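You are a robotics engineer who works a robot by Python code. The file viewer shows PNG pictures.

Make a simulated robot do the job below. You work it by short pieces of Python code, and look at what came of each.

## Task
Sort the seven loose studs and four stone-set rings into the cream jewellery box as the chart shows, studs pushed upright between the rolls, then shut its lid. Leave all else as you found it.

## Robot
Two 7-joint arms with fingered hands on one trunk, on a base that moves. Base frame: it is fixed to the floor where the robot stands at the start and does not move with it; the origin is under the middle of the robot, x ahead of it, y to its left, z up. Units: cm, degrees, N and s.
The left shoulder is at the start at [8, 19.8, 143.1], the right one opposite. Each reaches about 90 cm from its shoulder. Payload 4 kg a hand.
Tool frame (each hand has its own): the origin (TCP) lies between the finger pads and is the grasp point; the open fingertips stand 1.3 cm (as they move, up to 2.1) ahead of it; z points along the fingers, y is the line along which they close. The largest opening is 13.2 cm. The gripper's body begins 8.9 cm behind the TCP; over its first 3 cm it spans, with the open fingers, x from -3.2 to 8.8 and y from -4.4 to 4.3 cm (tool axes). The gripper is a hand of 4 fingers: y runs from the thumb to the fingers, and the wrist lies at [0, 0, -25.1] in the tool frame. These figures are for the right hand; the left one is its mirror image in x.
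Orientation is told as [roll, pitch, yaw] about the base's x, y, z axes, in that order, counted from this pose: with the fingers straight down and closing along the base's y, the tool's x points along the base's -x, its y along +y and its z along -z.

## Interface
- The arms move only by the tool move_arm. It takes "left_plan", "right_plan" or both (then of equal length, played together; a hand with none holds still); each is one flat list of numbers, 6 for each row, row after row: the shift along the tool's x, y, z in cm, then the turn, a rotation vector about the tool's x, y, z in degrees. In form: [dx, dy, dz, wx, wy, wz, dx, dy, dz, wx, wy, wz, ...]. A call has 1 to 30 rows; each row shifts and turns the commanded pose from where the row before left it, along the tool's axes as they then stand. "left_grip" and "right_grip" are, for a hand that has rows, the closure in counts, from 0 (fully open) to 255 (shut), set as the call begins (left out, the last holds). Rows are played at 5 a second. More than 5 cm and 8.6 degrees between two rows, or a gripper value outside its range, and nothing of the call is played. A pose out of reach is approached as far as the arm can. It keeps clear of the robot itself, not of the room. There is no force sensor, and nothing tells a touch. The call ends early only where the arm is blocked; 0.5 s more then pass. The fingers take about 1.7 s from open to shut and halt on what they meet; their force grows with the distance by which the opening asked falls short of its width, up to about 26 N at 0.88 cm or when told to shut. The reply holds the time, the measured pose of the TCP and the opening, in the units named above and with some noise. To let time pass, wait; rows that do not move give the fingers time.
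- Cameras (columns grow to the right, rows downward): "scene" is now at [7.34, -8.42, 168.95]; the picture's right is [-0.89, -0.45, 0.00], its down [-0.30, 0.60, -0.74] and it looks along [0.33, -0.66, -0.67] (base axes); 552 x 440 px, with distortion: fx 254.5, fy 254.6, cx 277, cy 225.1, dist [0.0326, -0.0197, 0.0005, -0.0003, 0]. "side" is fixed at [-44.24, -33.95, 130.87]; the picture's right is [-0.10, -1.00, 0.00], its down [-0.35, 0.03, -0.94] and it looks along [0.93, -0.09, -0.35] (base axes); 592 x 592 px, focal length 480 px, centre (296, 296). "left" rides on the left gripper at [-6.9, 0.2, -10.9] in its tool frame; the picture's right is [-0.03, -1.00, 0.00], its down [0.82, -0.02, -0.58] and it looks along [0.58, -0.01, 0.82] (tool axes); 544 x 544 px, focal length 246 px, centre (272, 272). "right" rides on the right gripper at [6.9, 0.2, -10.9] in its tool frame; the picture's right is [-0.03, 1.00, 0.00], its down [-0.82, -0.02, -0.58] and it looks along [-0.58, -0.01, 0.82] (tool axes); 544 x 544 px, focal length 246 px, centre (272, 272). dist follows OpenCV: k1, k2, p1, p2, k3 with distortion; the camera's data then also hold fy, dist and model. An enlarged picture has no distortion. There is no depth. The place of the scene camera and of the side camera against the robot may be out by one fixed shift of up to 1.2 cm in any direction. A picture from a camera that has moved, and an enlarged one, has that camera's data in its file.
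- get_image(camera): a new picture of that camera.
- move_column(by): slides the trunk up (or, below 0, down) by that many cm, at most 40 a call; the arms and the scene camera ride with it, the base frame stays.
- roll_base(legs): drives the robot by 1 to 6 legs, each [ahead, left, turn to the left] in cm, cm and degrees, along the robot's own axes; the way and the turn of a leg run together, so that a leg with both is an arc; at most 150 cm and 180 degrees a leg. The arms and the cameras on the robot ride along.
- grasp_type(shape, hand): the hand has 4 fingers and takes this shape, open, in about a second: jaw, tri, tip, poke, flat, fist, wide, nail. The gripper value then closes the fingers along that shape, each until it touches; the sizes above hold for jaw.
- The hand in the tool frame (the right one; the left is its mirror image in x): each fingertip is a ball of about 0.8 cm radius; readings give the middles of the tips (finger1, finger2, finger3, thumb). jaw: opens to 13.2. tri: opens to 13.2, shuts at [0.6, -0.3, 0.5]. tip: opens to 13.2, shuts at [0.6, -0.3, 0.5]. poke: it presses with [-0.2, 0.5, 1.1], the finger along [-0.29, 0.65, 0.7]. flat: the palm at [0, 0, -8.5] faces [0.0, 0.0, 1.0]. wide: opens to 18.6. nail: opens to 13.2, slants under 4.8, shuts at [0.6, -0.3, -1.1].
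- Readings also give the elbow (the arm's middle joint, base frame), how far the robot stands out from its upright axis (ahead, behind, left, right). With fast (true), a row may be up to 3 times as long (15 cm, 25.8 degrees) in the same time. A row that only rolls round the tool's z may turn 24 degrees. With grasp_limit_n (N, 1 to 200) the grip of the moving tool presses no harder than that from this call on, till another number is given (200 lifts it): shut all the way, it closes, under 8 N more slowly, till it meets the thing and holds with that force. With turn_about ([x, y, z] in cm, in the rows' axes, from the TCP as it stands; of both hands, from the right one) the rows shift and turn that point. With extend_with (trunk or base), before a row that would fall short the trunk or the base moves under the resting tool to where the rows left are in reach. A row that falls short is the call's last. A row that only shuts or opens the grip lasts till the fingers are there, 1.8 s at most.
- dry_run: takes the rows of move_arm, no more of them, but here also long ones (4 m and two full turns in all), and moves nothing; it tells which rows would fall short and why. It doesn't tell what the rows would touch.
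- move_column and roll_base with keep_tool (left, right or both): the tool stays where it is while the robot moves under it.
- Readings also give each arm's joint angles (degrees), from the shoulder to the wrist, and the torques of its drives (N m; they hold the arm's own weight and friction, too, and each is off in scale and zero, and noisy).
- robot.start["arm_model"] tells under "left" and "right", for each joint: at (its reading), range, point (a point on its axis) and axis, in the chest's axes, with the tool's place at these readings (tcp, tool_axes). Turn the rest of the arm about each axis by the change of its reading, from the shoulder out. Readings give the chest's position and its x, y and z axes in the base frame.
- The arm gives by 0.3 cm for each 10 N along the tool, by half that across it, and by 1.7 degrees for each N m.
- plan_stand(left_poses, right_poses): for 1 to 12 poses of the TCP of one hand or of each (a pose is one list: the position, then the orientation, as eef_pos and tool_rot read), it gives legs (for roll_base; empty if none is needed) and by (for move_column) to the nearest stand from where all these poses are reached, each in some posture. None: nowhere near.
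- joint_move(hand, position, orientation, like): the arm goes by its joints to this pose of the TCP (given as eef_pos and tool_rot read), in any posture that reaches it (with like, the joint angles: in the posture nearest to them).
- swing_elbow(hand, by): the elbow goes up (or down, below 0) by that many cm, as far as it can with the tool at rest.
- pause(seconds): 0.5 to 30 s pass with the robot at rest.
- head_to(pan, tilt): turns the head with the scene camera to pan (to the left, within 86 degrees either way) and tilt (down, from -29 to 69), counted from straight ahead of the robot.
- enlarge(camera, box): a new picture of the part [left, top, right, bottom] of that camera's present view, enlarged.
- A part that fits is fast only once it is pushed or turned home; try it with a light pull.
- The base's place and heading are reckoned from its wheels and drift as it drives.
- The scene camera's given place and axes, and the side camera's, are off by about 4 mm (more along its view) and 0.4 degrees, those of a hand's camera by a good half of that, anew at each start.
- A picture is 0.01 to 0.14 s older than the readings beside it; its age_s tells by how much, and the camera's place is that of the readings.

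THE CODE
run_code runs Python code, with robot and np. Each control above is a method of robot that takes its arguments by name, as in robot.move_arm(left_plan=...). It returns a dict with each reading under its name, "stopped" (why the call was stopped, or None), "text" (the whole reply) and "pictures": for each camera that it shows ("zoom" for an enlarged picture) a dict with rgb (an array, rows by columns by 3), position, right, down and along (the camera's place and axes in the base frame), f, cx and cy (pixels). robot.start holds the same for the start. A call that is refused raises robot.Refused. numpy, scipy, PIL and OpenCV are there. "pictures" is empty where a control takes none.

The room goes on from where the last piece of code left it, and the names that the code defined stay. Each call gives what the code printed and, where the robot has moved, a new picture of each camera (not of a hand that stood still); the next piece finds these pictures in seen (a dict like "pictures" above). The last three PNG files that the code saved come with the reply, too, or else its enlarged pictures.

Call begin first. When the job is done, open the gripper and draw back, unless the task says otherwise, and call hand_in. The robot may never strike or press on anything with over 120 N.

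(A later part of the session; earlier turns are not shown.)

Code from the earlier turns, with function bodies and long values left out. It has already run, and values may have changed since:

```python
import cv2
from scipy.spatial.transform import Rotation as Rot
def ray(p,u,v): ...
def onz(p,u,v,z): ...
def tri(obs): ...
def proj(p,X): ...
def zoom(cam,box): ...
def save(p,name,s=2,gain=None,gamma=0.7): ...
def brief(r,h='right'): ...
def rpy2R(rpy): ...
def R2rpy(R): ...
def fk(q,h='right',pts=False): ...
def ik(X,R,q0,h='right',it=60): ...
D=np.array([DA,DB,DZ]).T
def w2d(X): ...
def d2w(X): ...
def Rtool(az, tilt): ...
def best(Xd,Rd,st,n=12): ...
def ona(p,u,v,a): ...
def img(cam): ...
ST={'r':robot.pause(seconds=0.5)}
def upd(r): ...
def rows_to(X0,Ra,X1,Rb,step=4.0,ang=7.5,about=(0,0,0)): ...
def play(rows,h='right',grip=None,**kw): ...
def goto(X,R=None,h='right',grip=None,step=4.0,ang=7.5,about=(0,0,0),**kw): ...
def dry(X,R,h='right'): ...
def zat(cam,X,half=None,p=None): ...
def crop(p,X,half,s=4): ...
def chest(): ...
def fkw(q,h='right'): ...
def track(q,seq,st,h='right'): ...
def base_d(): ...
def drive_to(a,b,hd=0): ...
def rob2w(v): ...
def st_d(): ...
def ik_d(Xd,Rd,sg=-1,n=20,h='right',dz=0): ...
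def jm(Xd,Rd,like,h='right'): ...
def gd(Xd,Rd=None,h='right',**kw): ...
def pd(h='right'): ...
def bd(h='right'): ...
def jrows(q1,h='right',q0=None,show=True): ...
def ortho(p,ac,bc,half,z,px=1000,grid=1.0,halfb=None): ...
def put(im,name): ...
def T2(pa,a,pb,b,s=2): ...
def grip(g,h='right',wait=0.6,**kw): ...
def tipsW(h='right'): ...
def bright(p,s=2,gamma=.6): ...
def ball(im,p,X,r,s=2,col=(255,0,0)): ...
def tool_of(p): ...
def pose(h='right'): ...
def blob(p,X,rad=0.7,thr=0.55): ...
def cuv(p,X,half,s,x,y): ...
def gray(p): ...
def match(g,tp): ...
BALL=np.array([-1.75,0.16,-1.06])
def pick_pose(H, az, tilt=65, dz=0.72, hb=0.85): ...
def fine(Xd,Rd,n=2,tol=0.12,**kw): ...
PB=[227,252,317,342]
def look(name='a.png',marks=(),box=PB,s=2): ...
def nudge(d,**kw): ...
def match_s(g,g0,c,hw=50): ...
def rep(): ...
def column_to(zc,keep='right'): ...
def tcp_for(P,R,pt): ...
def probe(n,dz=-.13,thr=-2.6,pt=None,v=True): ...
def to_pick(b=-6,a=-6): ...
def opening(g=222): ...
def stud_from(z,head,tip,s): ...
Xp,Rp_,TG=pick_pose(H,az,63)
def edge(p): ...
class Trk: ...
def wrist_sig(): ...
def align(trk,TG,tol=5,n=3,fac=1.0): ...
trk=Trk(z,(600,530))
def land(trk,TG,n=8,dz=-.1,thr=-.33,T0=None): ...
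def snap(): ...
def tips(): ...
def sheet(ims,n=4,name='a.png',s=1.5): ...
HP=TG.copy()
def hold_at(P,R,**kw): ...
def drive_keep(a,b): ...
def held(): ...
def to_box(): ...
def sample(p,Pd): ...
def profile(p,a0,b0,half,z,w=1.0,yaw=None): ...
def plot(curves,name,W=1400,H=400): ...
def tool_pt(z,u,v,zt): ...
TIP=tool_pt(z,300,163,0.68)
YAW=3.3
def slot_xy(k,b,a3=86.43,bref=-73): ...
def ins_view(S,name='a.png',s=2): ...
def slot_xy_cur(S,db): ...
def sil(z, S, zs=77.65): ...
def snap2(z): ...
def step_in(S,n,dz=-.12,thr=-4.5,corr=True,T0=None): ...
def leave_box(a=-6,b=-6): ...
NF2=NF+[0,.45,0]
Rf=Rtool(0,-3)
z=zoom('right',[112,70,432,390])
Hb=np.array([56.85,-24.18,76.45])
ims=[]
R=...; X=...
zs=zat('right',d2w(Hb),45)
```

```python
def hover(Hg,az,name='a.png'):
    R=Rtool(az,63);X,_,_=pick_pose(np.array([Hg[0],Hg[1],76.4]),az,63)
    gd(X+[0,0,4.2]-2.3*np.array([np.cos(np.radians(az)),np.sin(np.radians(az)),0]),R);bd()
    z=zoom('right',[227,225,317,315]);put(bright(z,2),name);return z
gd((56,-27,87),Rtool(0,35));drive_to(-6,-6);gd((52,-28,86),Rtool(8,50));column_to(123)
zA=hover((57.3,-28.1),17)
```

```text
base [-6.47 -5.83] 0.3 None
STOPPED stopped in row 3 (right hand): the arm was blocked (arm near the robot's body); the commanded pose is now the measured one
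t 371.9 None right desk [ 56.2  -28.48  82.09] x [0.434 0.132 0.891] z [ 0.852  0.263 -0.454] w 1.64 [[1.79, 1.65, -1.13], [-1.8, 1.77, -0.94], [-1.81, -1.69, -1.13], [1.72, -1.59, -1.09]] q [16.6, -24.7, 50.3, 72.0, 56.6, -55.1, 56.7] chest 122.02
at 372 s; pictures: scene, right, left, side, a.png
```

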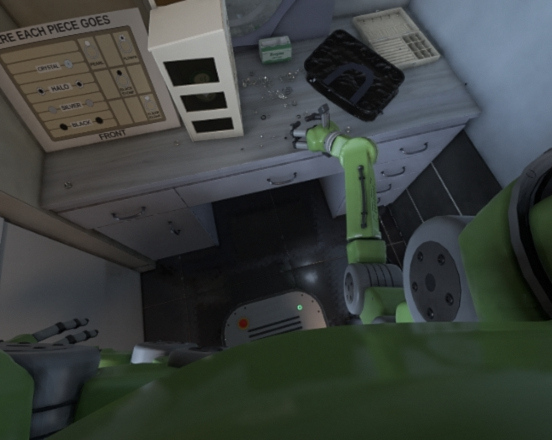

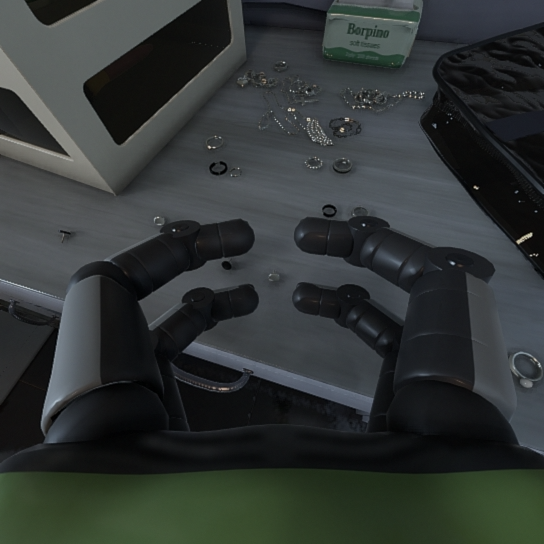

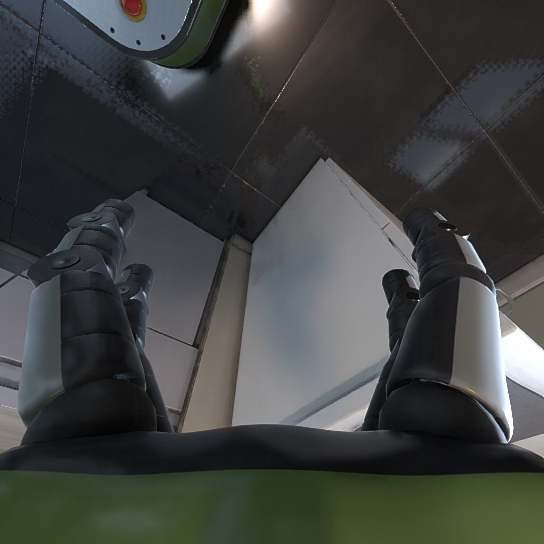

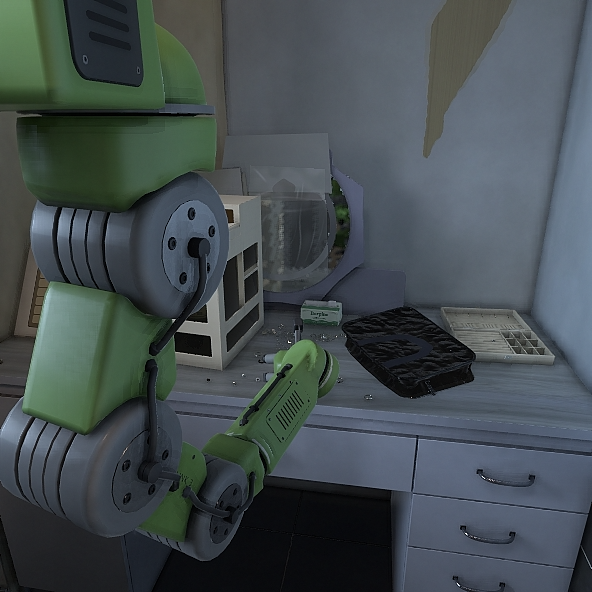

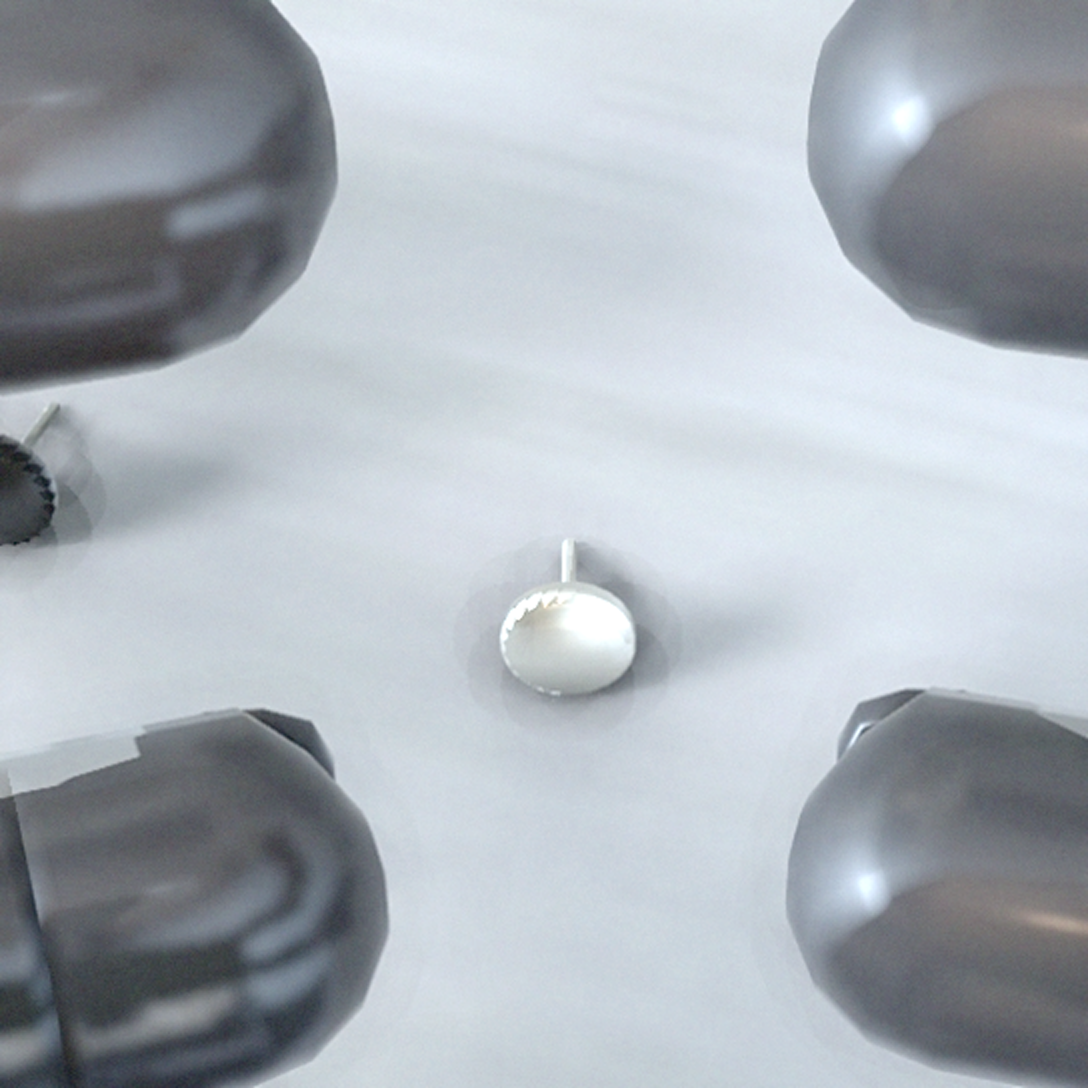

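```python
def approach(zA,head,tip,tilt=63,vt=478):
    global trk,TG,HP
    H,az=stud_from(zA,head,tip,2)
    Xp,Rp_,TG=pick_pose(H,az,tilt);HP=TG.copy()
    fine(Xp+[0,0,1.8],Rp_);fine(Xp+[0,0,.55],Rp_,step=.7)
    # re-find the head with the hover picture as template
    z=zoom('right',PB);Hw=d2w(H);s=((Hw-zA['position'])@zA['along'])/((Hw-z['position'])@z['along'])*z['f']/zA['f'];hw=52;c=np.array(head)/2
    M=np.array([[s,0,hw-.5-s*(c[0]-.5)],[0,s,hw-.5-s*(c[1]-.5)]]);tp=cv2.warpAffine(edge(zA),M,(2*hw,2*hw))
    u,v=proj(z,Hw).round().astype(int);sub=edge(z)[v-90:v+90,u-90:u+90];uv,sc=match(sub,tp);uv=(uv+[u-90,v-90])*2
    print('found',uv.round(0),round(sc,2),'expected',2*u,2*v)
    trk=Trk(z,uv,52);return z
def land2(trk,vt=478,n=10,dz=-.1,thr=-.33):
    Ts=[wrist_sig()]
    for i in range(n):
        z=zoom('right',PB);uv,s,sc=trk(z);X,R=tool_of(z);Rd=D.T@R;hb=(X+R@BALL)[2]-76.83
        fw=np.array([Rd[0,2],Rd[1,2],0]);fw/=np.linalg.norm(fw)
        lat=(uv[0]-588)/225;ahead=-((uv[1]-vt)-88*max(hb,0))/200
        nudge(Rd[:,1]*np.clip(lat*.7,-.12,.12)+fw*np.clip(ahead*.7,-.12,.12)+[0,0,dz]);z=zoom('right',PB);uv,s,sc=trk(z);X,R=tool_of(z);d=wrist_sig()-np.median(Ts,axis=0);Ts.append(wrist_sig())
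        print(w2d(X+R@BALL).round(2),uv.round(0),round(s,3),round(sc,2),d.round(2))
        if d[3]+d[4]<thr: return True
    return False
approach(zA,(568,639),(569,541));land2(trk);look(marks=[TG],s=1.5);
```

```text
head [ 57.89 -28.    76.4 ] az 16.2 len 0.96
found [549. 537.] 0.85 expected 580 524
[ 57.27 -28.2   77.13] [567. 512.] 1.004 0.98 [-0.05 -0.29 -0.01  0.08  0.01]
[ 57.29 -28.1   77.12] [596. 516.] 1.008 0.98 [-0.1   0.09  0.   -0.02  0.07]
[ 57.07 -28.11  77.  ] [588. 489.] 1.02 0.97 [ 0.7  -0.54 -0.23  0.1   0.03]
[ 57.24 -28.23  76.92] [569. 490.] 1.028 0.97 [ 0.53 -0.36 -0.29  0.09 -0.04]
[ 57.28 -28.09  76.91] [591. 465.] 1.028 0.95 [ 0.5  -0.36 -0.43  0.09  0.04]
[ 57.28 -28.08  76.9 ] [593. 466.] 1.028 0.96 [ 0.1   0.1  -0.02 -0.03 -0.15]
[ 57.23 -28.13  76.84] [590. 480.] 1.032 0.96 [-0.54 -0.46 -0.08 -0.15 -0.29]
at 378 s; pictures: scene, right, side, a.png
```

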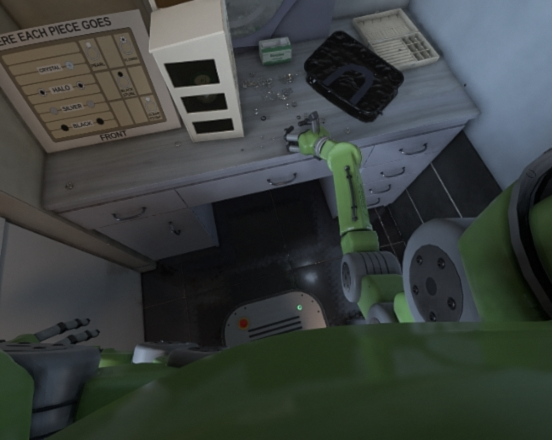

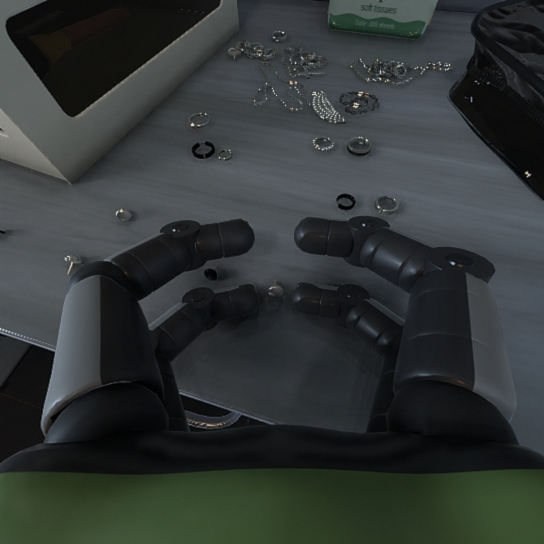

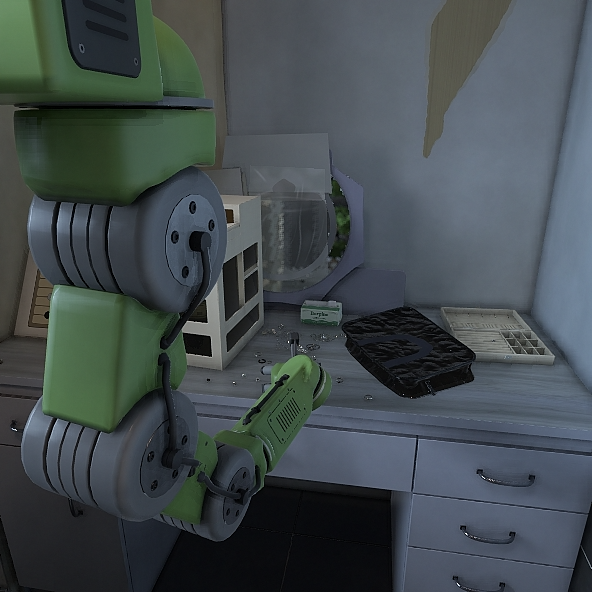

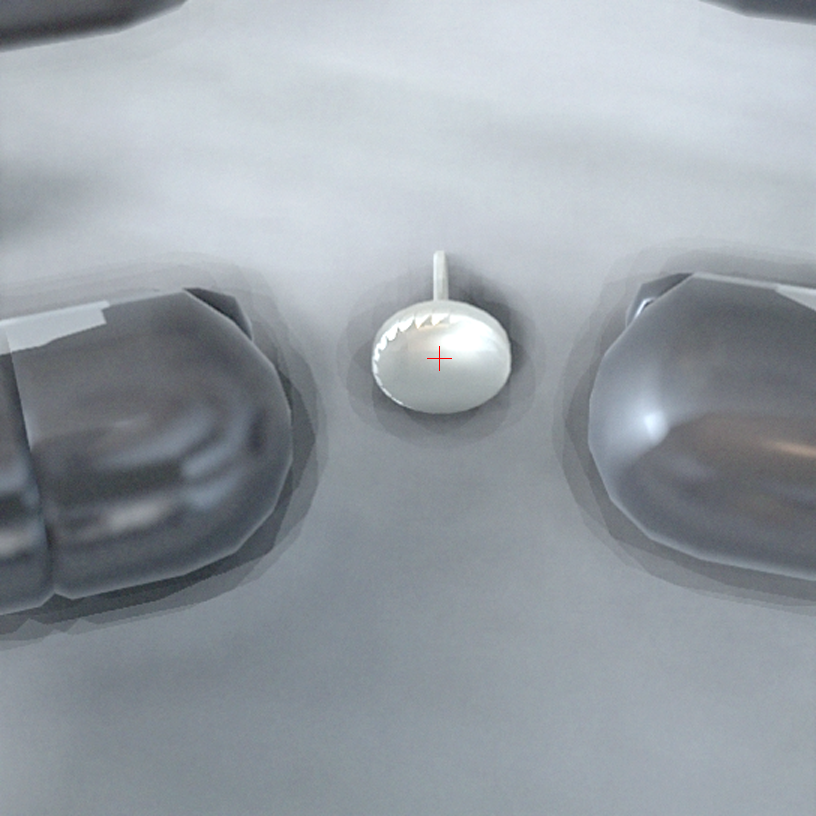

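```python
def close_test(spot=(58,-32)):
    ims=[snap()]
    grip(255,grasp_limit_n=4,wait=1.0);ims.append(snap());print(tips())
    X,R=pd();gd(X+[0,0,.8],R,step=.3);ims.append(snap())
    if held():
        X,R=pd();P=X+R@HP;hold_at((P[0],P[1],77.9),R,step=.5)
        hold_at((*spot,77.9),R,step=1.2);ims.append(snap())
        for t in (45,25,8):
            if not held():break
            hold_at((*spot,77.9),Rtool(3,t),ang=5);ims.append(snap())
        for d in ((0,3),(0,-1),(0,0)):
            if not held():break
            hold_at((spot[0]+d[0],spot[1]+d[1],77.9),Rtool(3,8),step=4)
        ims.append(snap())
    print(tips(),held());sheet(ims,4,s=1.4);return held()
close_test((57.5,-33))
```

```text
[[1.85, 0.52, -1.1], [-1.77, 0.94, -0.92], [-1.68, -0.93, -0.98], [1.78, -0.79, -1.1]]
[[1.85, 0.52, -1.1], [-1.77, 0.94, -0.92], [-1.68, -0.93, -0.98], [1.78, -0.79, -1.1]] True
at 391 s; pictures: scene, right, side, a.png
```

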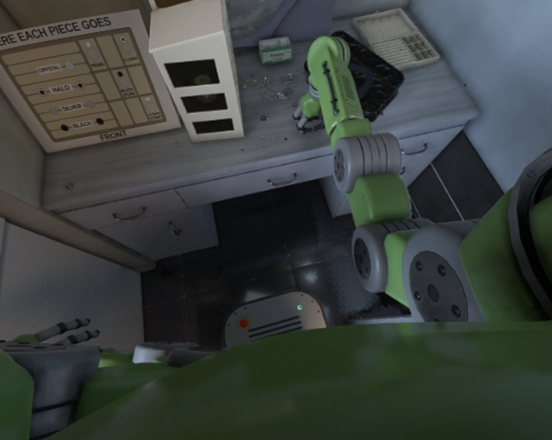

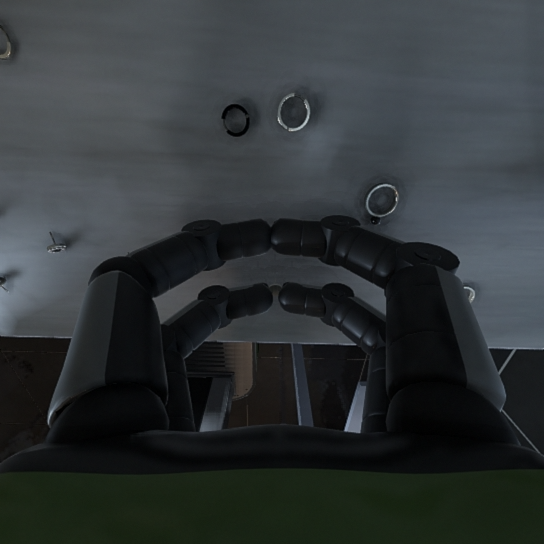

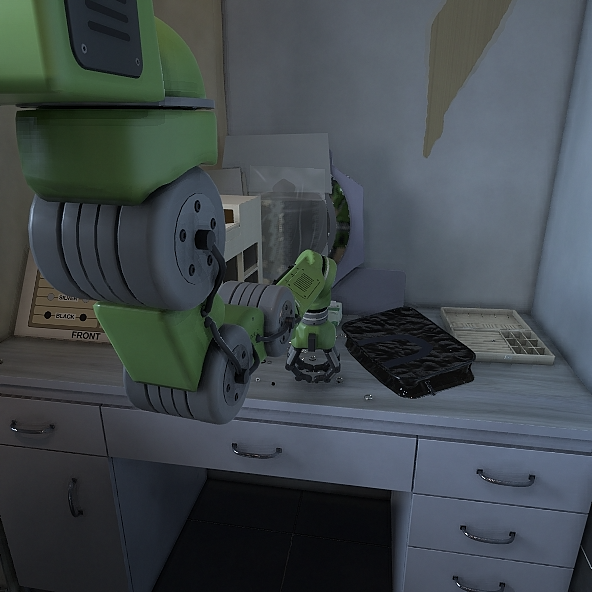

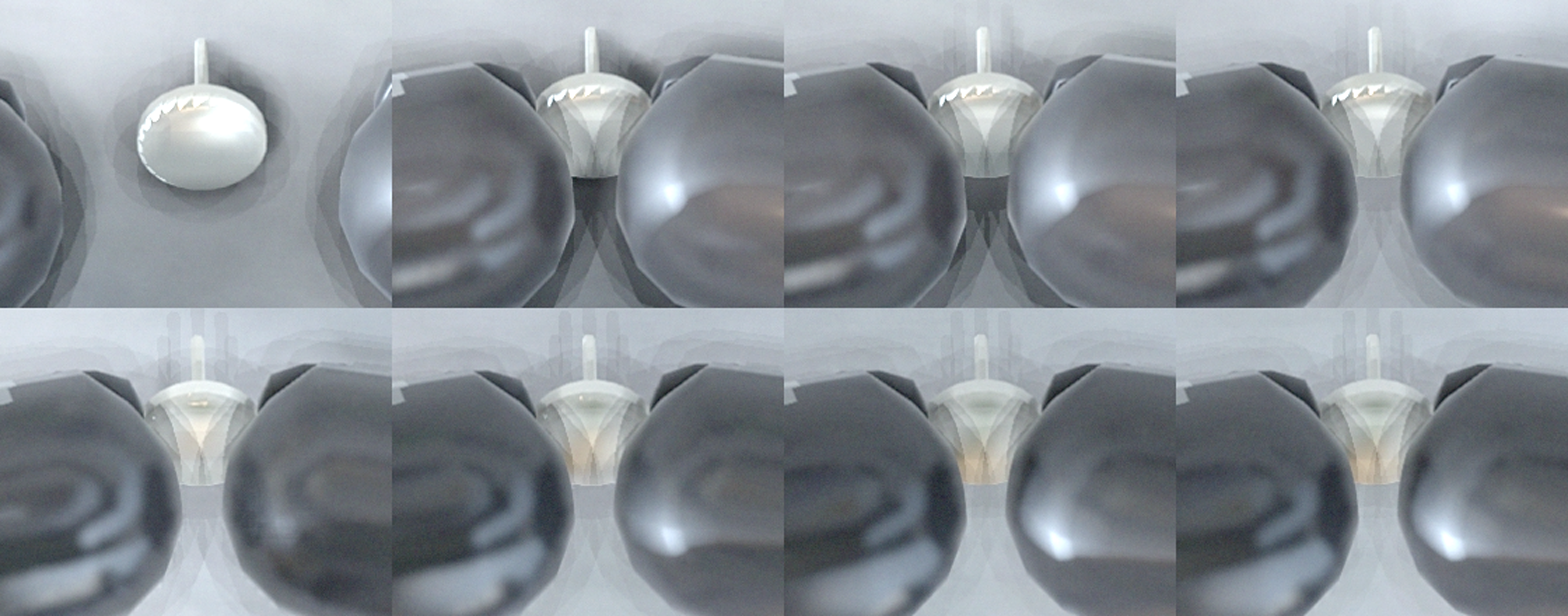

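```python
def survey_box():
    global ZB
    column_to(128);hold_at((79,-74.5,81.8),Rtool(3,4),step=1.5)
    z=zoom('right',[122,0,422,300]);ZB=z;ca=w2d(z['position'])[0]
    res=[]
    for b in (-71.5,-73.5):
        a,g=profile(z,ca,b,2.4,77.6,w=.5);g=g-cv2.GaussianBlur(g[:,None],(0,0),60)[:,0];w=np.clip(-g,0,None)**2
        ph=np.angle((w*np.exp(2j*np.pi*(a-86.43)/1.527)).sum())*1.527/2/np.pi;res.append(86.43+ph)
    im=ortho(z,86,-73.5,5.5,78.1,1100,halfb=7.5)
    put(im,'b.png');print('slot phase at b=-71.5,-73.5:',np.round(res,2),'cam a',round(ca,2))
    return res
if to_box(): res=survey_box()
```

```text
base [ 4.74 -9.18] 0.2 None
base [ 24.4  -14.48] 0.0 None
base [ 34.17 -22.3 ] 0.2 None
t 409.5 None right desk [ 85.77 -71.77  85.16] x [0.976 0.056 0.212] z [ 0.212  0.012 -0.977] w 0.0 [[1.85, 0.52, -1.1], [-1.77, 0.94, -0.92], [-1.68, -0.93, -0.98], [1.78, -0.79, -1.1]] q [38.5, 4.9, 61.8, 21.6, 36.7, -94.6, 75.9] chest 134.6
slot phase at b=-71.5,-73.5: [86.4  86.49] cam a 87.23
at 413 s; pictures: scene, right, left, side, a.png, b.png
```

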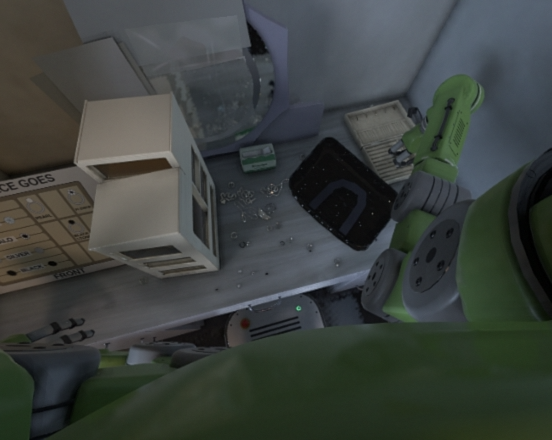

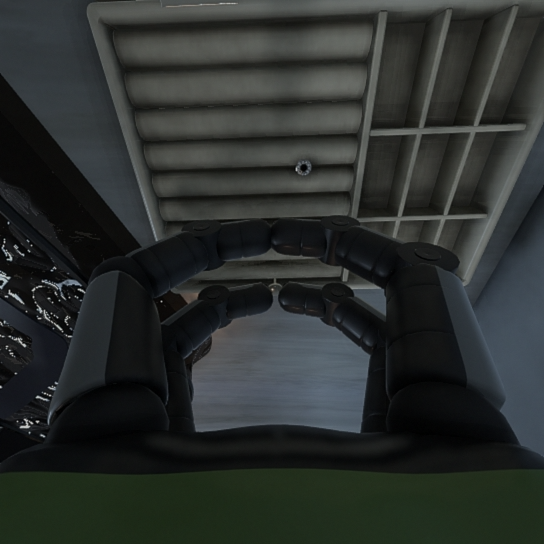

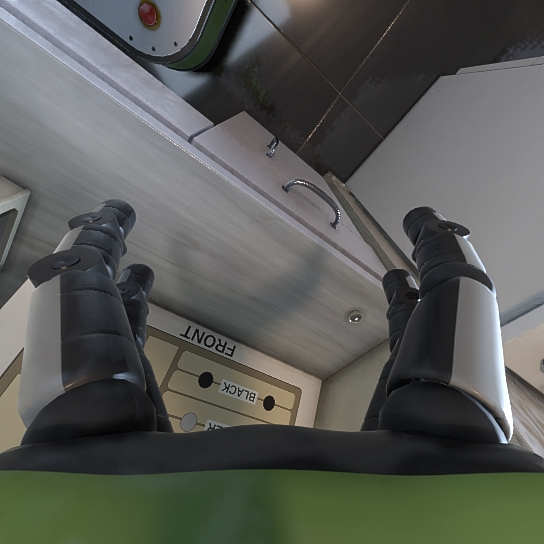

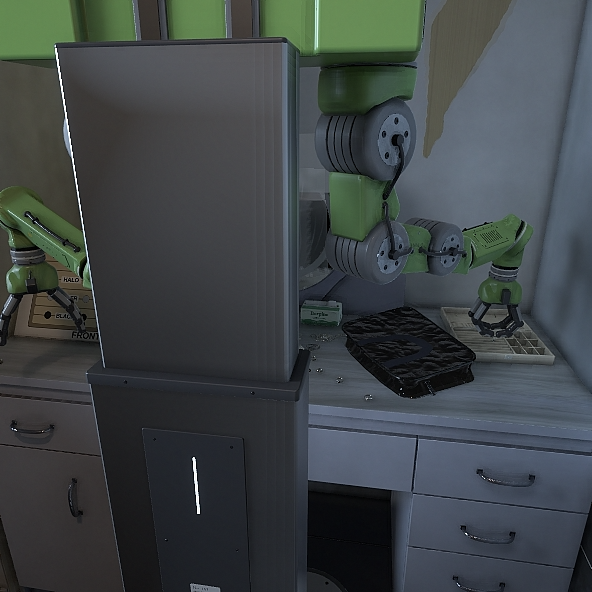

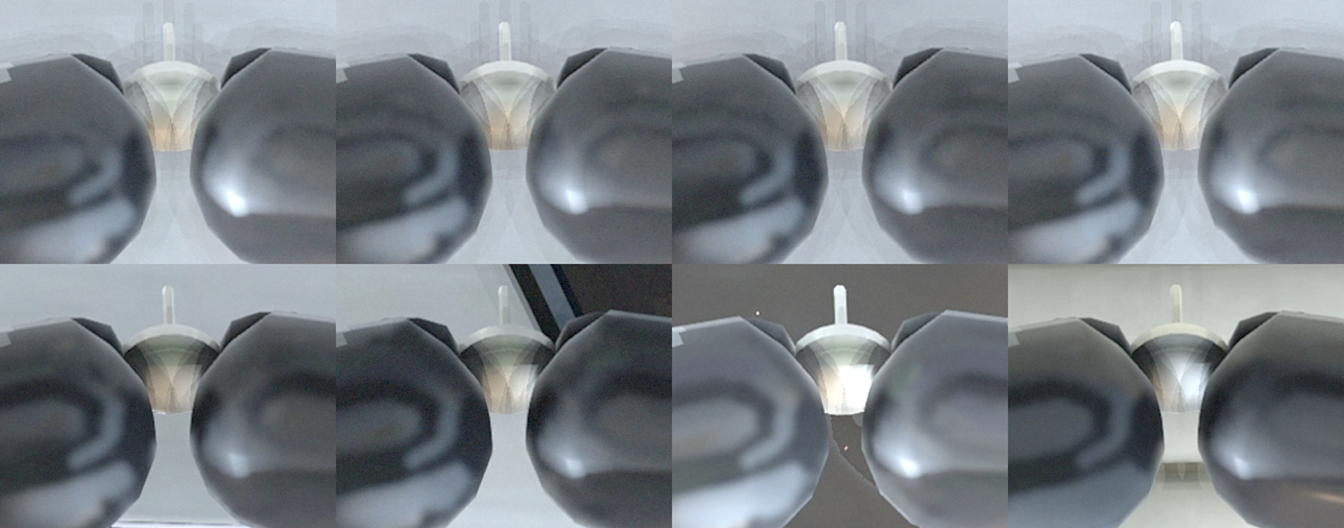

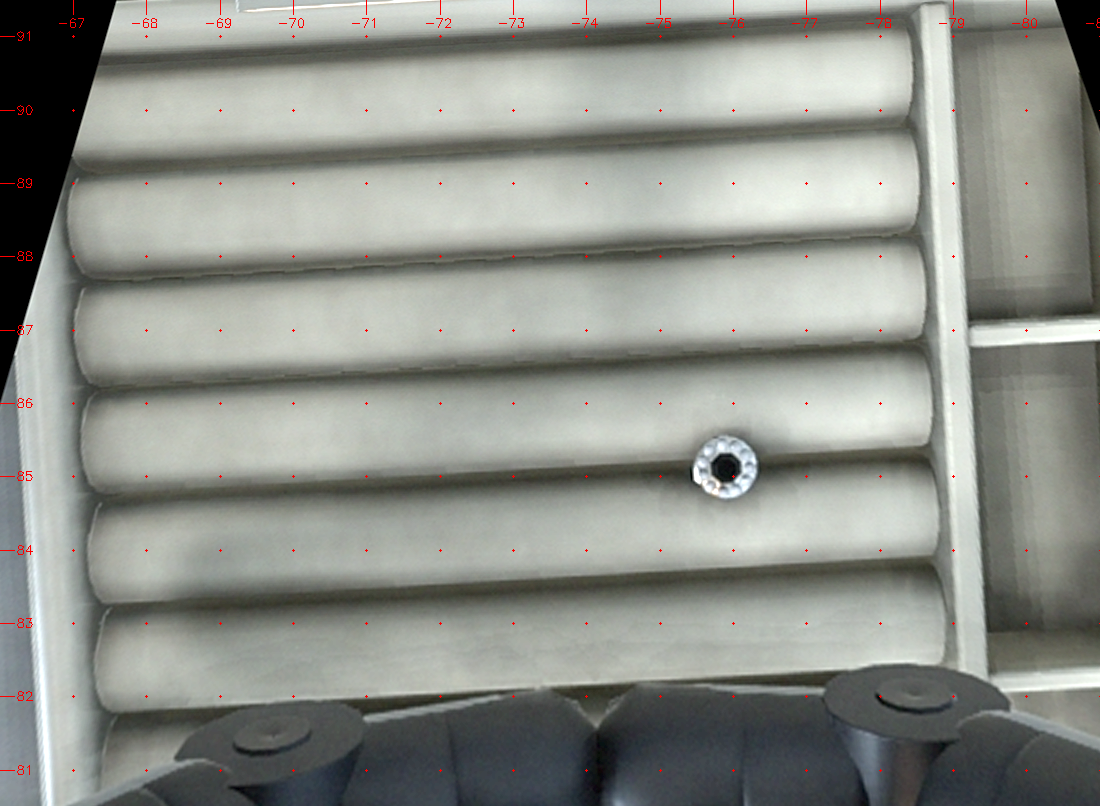

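```python
def place_xy(k,f,a3,bh):
    # f: share along the rolls; bh: b of the halo stud in slot 4 (share 0.756)
    b=bh+(0.756-f)*11.55-(k-4)*1.527*np.tan(np.radians(YAW));return slot_xy(k,b,a3)
def Rins(az,tilt,roll=0):
    # roll>0 lifts the left (tool -y) finger
    return Rtool(az,tilt)@Rot.from_euler('x',roll,degrees=True).as_matrix()
def goto_slot(S,R,tip_px):
    global TIP
    z=zoom('right',PB);TIP=tool_pt(z,tip_px[0],tip_px[1],0.68);print('TIP',TIP.round(2),'left finger dz at 3cm',(R@[0,-3,0])[2].round(2))
    hold_at((*S,81.3),R,step=2);fine(tcp_for((*S,78.45),R,TIP),R,step=.7);bd()
S=place_xy(6,.24,86.47,-75.88);print(S)
goto_slot(S,Rins(3.3,1.5,2.5),(289,158))
T0=step_in(S,8)
```

```text
[ 81.72157328 -70.09629253]
TIP [-1.72  0.13  0.68] left finger dz at 3cm 0.13
t 415.2 None right desk [ 83.34 -69.84  79.14] x [0.998 0.054 0.029] z [ 0.027  0.045 -0.999] w 0.0 [[1.85, 0.52, -1.1], [-1.77, 0.94, -0.92], [-1.68, -0.93, -0.98], [1.78, -0.79, -1.1]] q [36.0, 8.4, 60.4, 19.3, 37.1, -106.9, 85.1] chest 128.38
0 tip [ 81.6  -70.11  78.28] err 0.11 [-0.01 -0.01] dT [ 0.11  0.11  0.06 -0.07  0.06] 0.3
1 tip [ 81.69 -70.23  78.23] err 0.0 [-0.04 -0.04] dT [-0.26  0.15 -0.25 -0.04 -0.02] -0.4
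2 tip [ 81.76 -70.17  77.96] err 0.05 [0.09 0.09] dT [-0.68 -0.04  0.23  0.02 -0.02] -0.5
3 tip [ 81.66 -70.29  77.73] err -0.0 [-0.07 -0.08] dT [-0.24  0.16 -0.15  0.02 -0.  ] -0.2
4 tip [ 81.72 -70.23  77.81] err -0.1 [-0.1 -0.1] dT [-0.6   0.38  0.13  0.06 -0.02] -0.1
5 tip [ 81.76 -70.23  77.69] err -0.08 [-0.05 -0.04] dT [ 0.01  0.23  0.1  -0.01 -0.02] 0.3
6 tip [ 81.74 -70.28  77.59] err -0.06 [-0.05 -0.04] dT [ 0.05  0.1   0.03 -0.01  0.06] 0.2
7 tip [ 81.8  -70.26  77.4 ] err 0.01 [0.08 0.08] dT [-0.66  0.38  0.38  0.07  0.04] 0.1
at 419 s; pictures: scene, right, side, a.png
```

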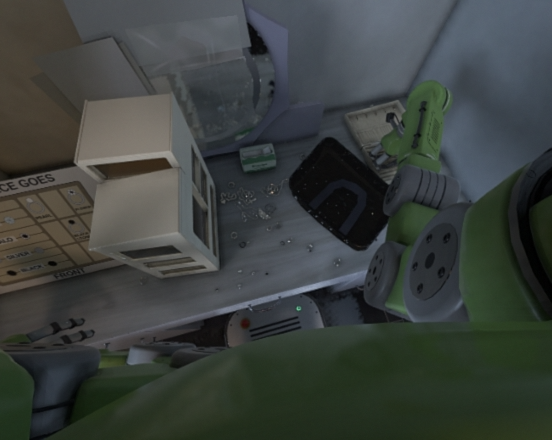

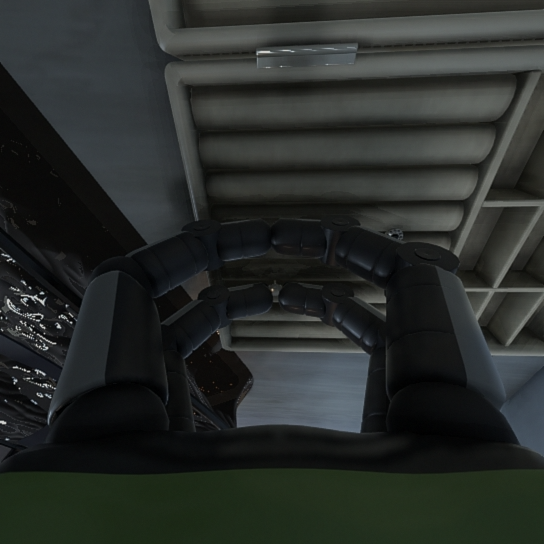

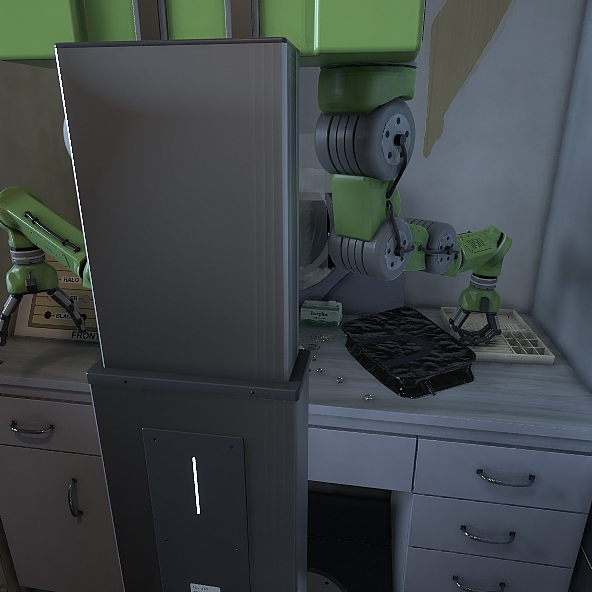

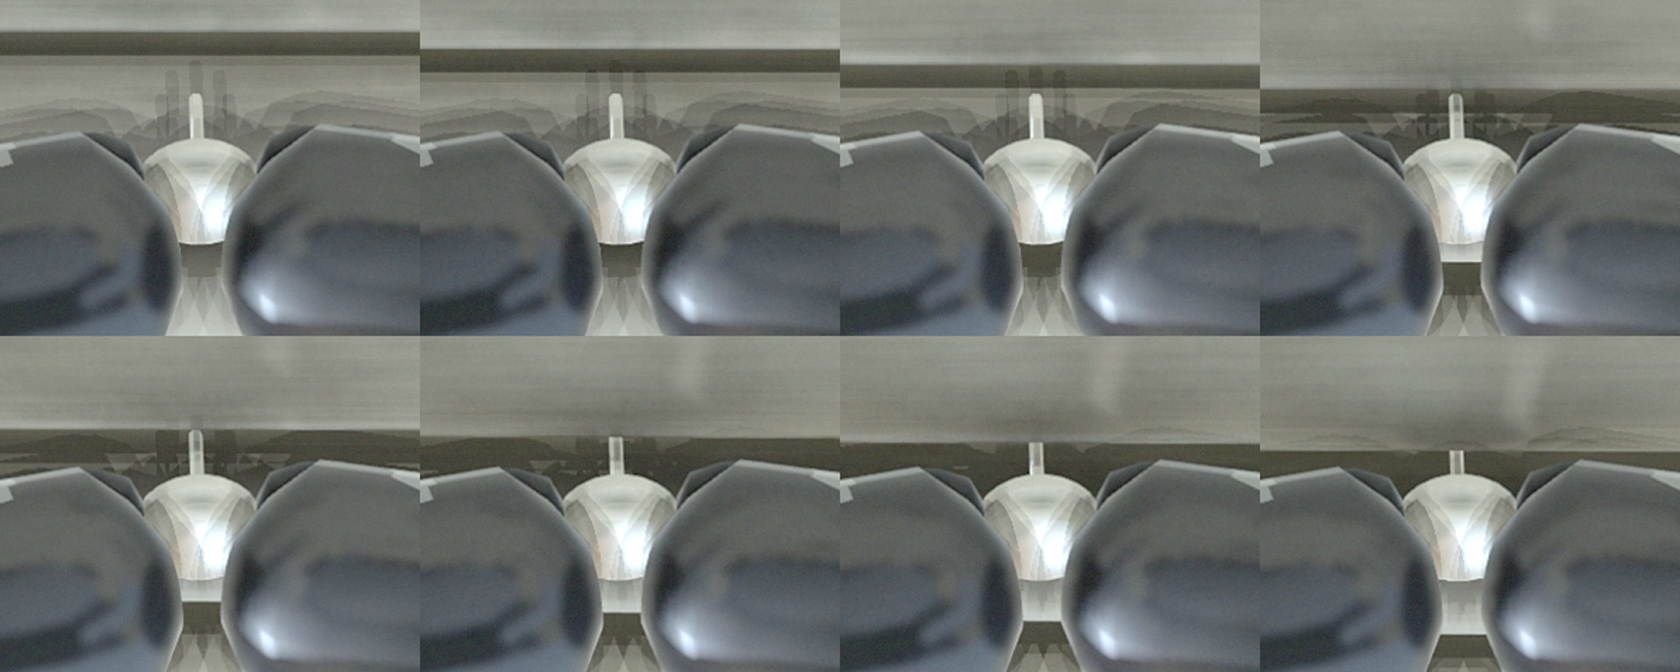

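```python
T0=step_in(S,7,dz=-.11,T0=T0,thr=-3.8)
print(tips())
```

```text
0 tip [ 81.84 -70.24  77.24] err 0.02 [0.13 0.13] dT [-0.4   0.14  0.    0.07  0.02] -0.3
1 tip [ 81.73 -70.12  77.25] err 0.09 [ 0.24 -0.04] dT [-0.23 -0.04  0.49  0.11 -0.  ] 0.2
2 tip [ 81.73 -70.11  77.25] err 0.09 [ 0.24 -0.04] dT [-0.53  0.06  0.09  0.11 -0.08] -0.4
3 tip [ 81.67 -70.25  77.08] err 0.07 [ 0.33 -0.31] dT [-0.91 -0.52 -0.21  0.05 -0.12] -1.6
4 tip [ 81.8  -70.1   77.07] err 0.17 [0.39 0.11] dT [-0.6  -1.43 -0.64 -0.05 -0.03] -2.7
5 tip [ 81.81 -70.09  77.05] err 0.06 [ 0.41 -0.1 ] dT [-2.32 -2.42 -0.51  0.2   0.16] -5.3
[[1.85, 0.52, -1.1], [-1.77, 0.94, -0.92], [-1.68, -0.93, -0.98], [1.78, -0.79, -1.1]]
at 422 s; pictures: scene, right, side, a.png
```

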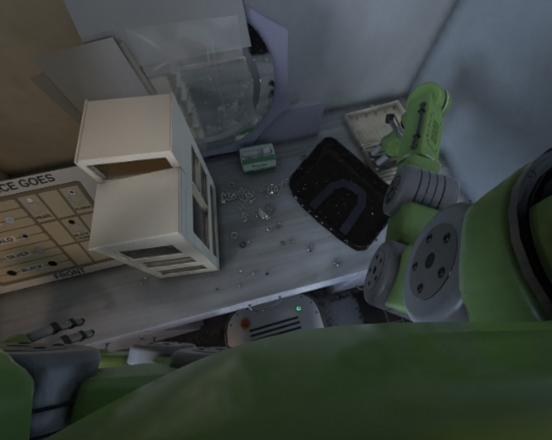

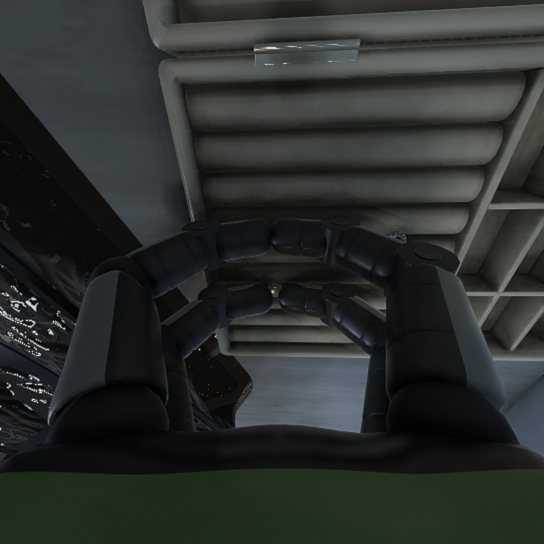

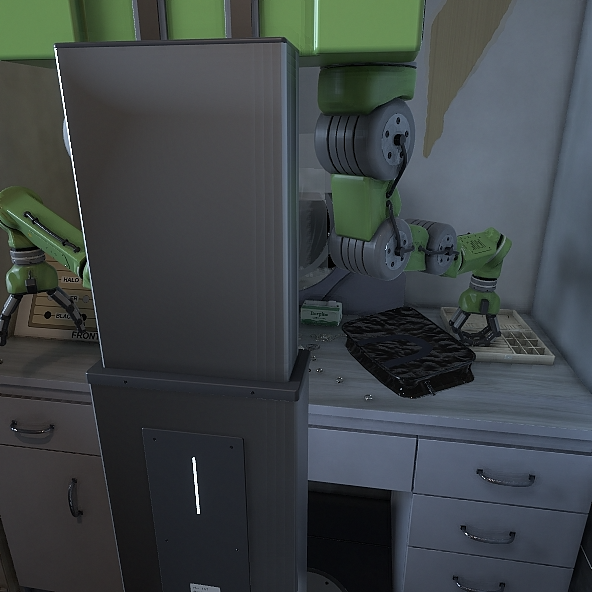

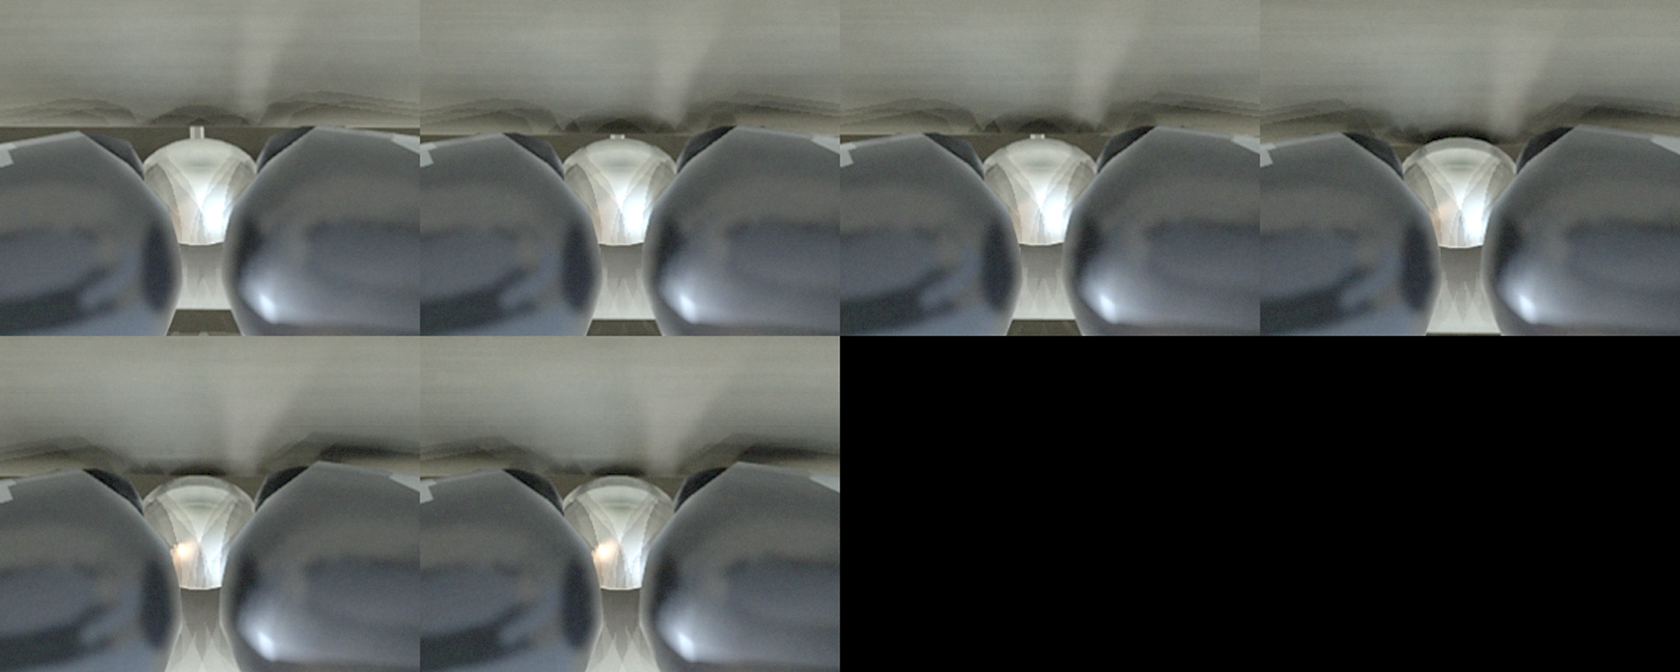

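```python
def release():
    nudge((0,0,.2));ims=[snap2(zoom('right',PB))]
    grip(238);ims.append(snap2(zoom('right',PB)))
    X,R=pd();gd(X+[0,0,.6],R,step=.3);ims.append(snap2(zoom('right',PB)))
    gd(X+[0,0,3],R,step=.8);return ims
def inspect(pts,view=(79,-73,86),name='b.png'):
    gd(view,Rtool(3,22),step=2.5);grip(120,wait=0);P=img('right');out=[]
    for S_ in pts:
        Sw=d2w((S_[0],S_[1],78.05));z=zat('right',Sw,p=P);d=w2d(z['position']-Sw)
        print('view from',np.degrees(np.arctan2(d[:2],d[2])).round(1));out.append(crop(z,Sw,70,4))
    C=img('side');o2=[crop(zat('side',d2w((S_[0],S_[1],78.05)),p=C),d2w((S_[0],S_[1],78.05)),40,7) for S_ in pts]
    save(np.vstack([np.hstack(out),np.hstack(o2)]),name,min(1,1800/(560*len(pts))))
ims=release();sheet(ims,3,s=1.3)
inspect([S,(85.12,-75.88)],view=(80,-73,88))
```

```text
view from [ 1.3 -8. ]
view from [-7.4  6.8]
at 430 s; pictures: scene, right, side, a.png, b.png
```

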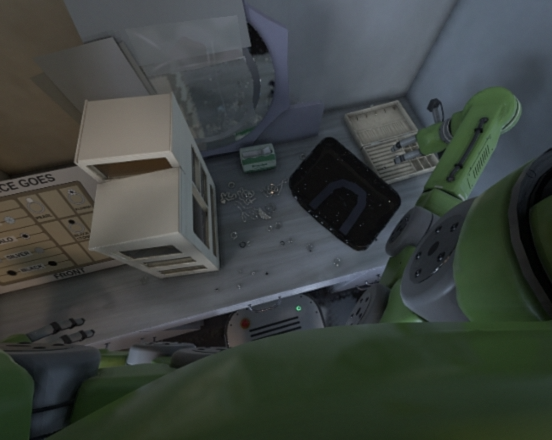

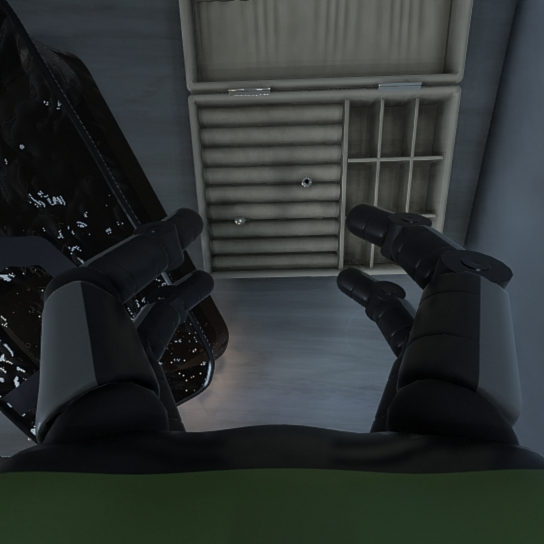

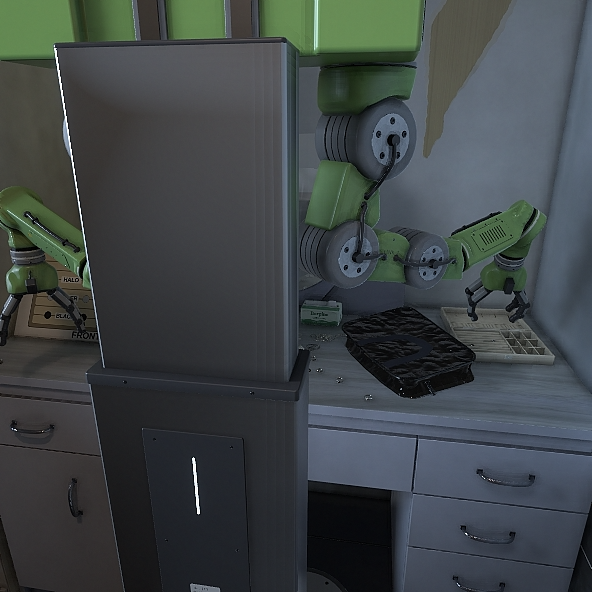

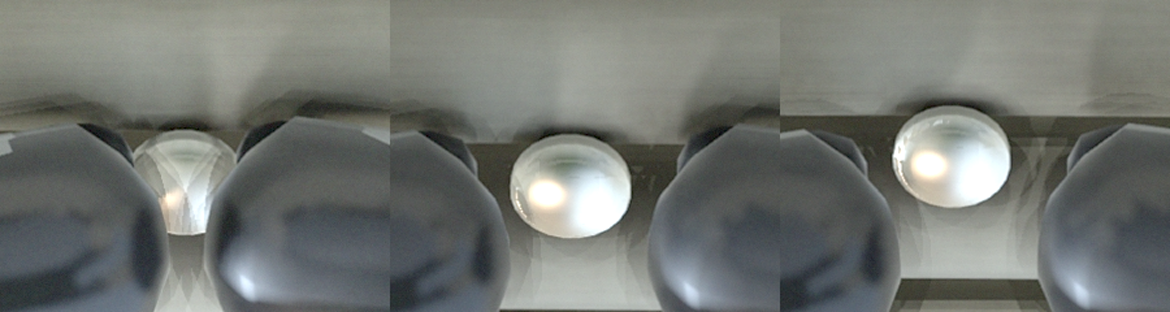

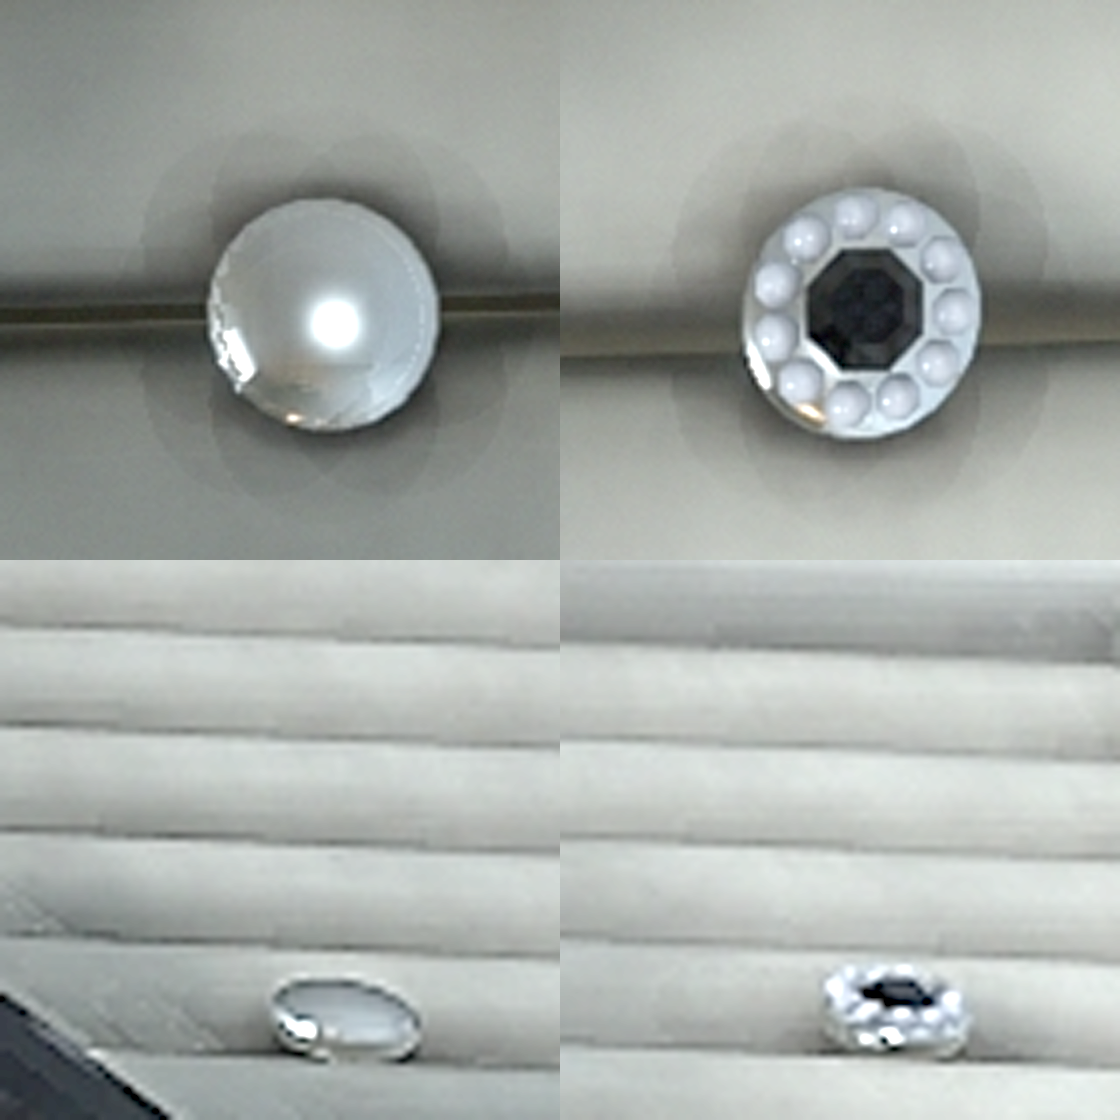

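```python
def armpts():
    c,A=chest();_,_,P,_=fk(ST['r']['right_joint angles'],'right',True);return np.array([w2d(c+A@p) for p in P])
print(armpts().round(1))
def next_hover(Hg,az):
    leave_box(-6,-6);opening(222)
    gd((53,Hg[1]-2,86),Rtool(az*.6,50));column_to(123);return hover(Hg,az)
zA=next_hover((57.9,-24.1),0)
```

```text
[[ 42.1 -42.  138.2]
 [ 42.1 -42.  128.2]
 [ 38.8 -38.3 112.2]
 [ 50.1 -50.8 108.5]
 [ 57.  -58.4 106.9]
 [ 70.6 -73.5 111.1]
 [ 73.2 -73.4 104.6]]
base [ 24.2 -15.2] 0.1 None
base [-5.06 -6.54] 0.0 None
t 449.5 None right desk [ 56.76 -23.63  82.08] x [0.455 0.001 0.89 ] z [ 0.89   0.003 -0.455] w 1.61 [[1.76, 1.53, -0.99], [-1.84, 1.54, -1.08], [-1.82, -1.61, -1.13], [1.81, -1.72, -1.16]] q [-4.5, -35.9, 62.3, 65.5, 0.8, -33.8, 107.5] chest 123.19
at 449 s; pictures: scene, right, left, side, a.png
```

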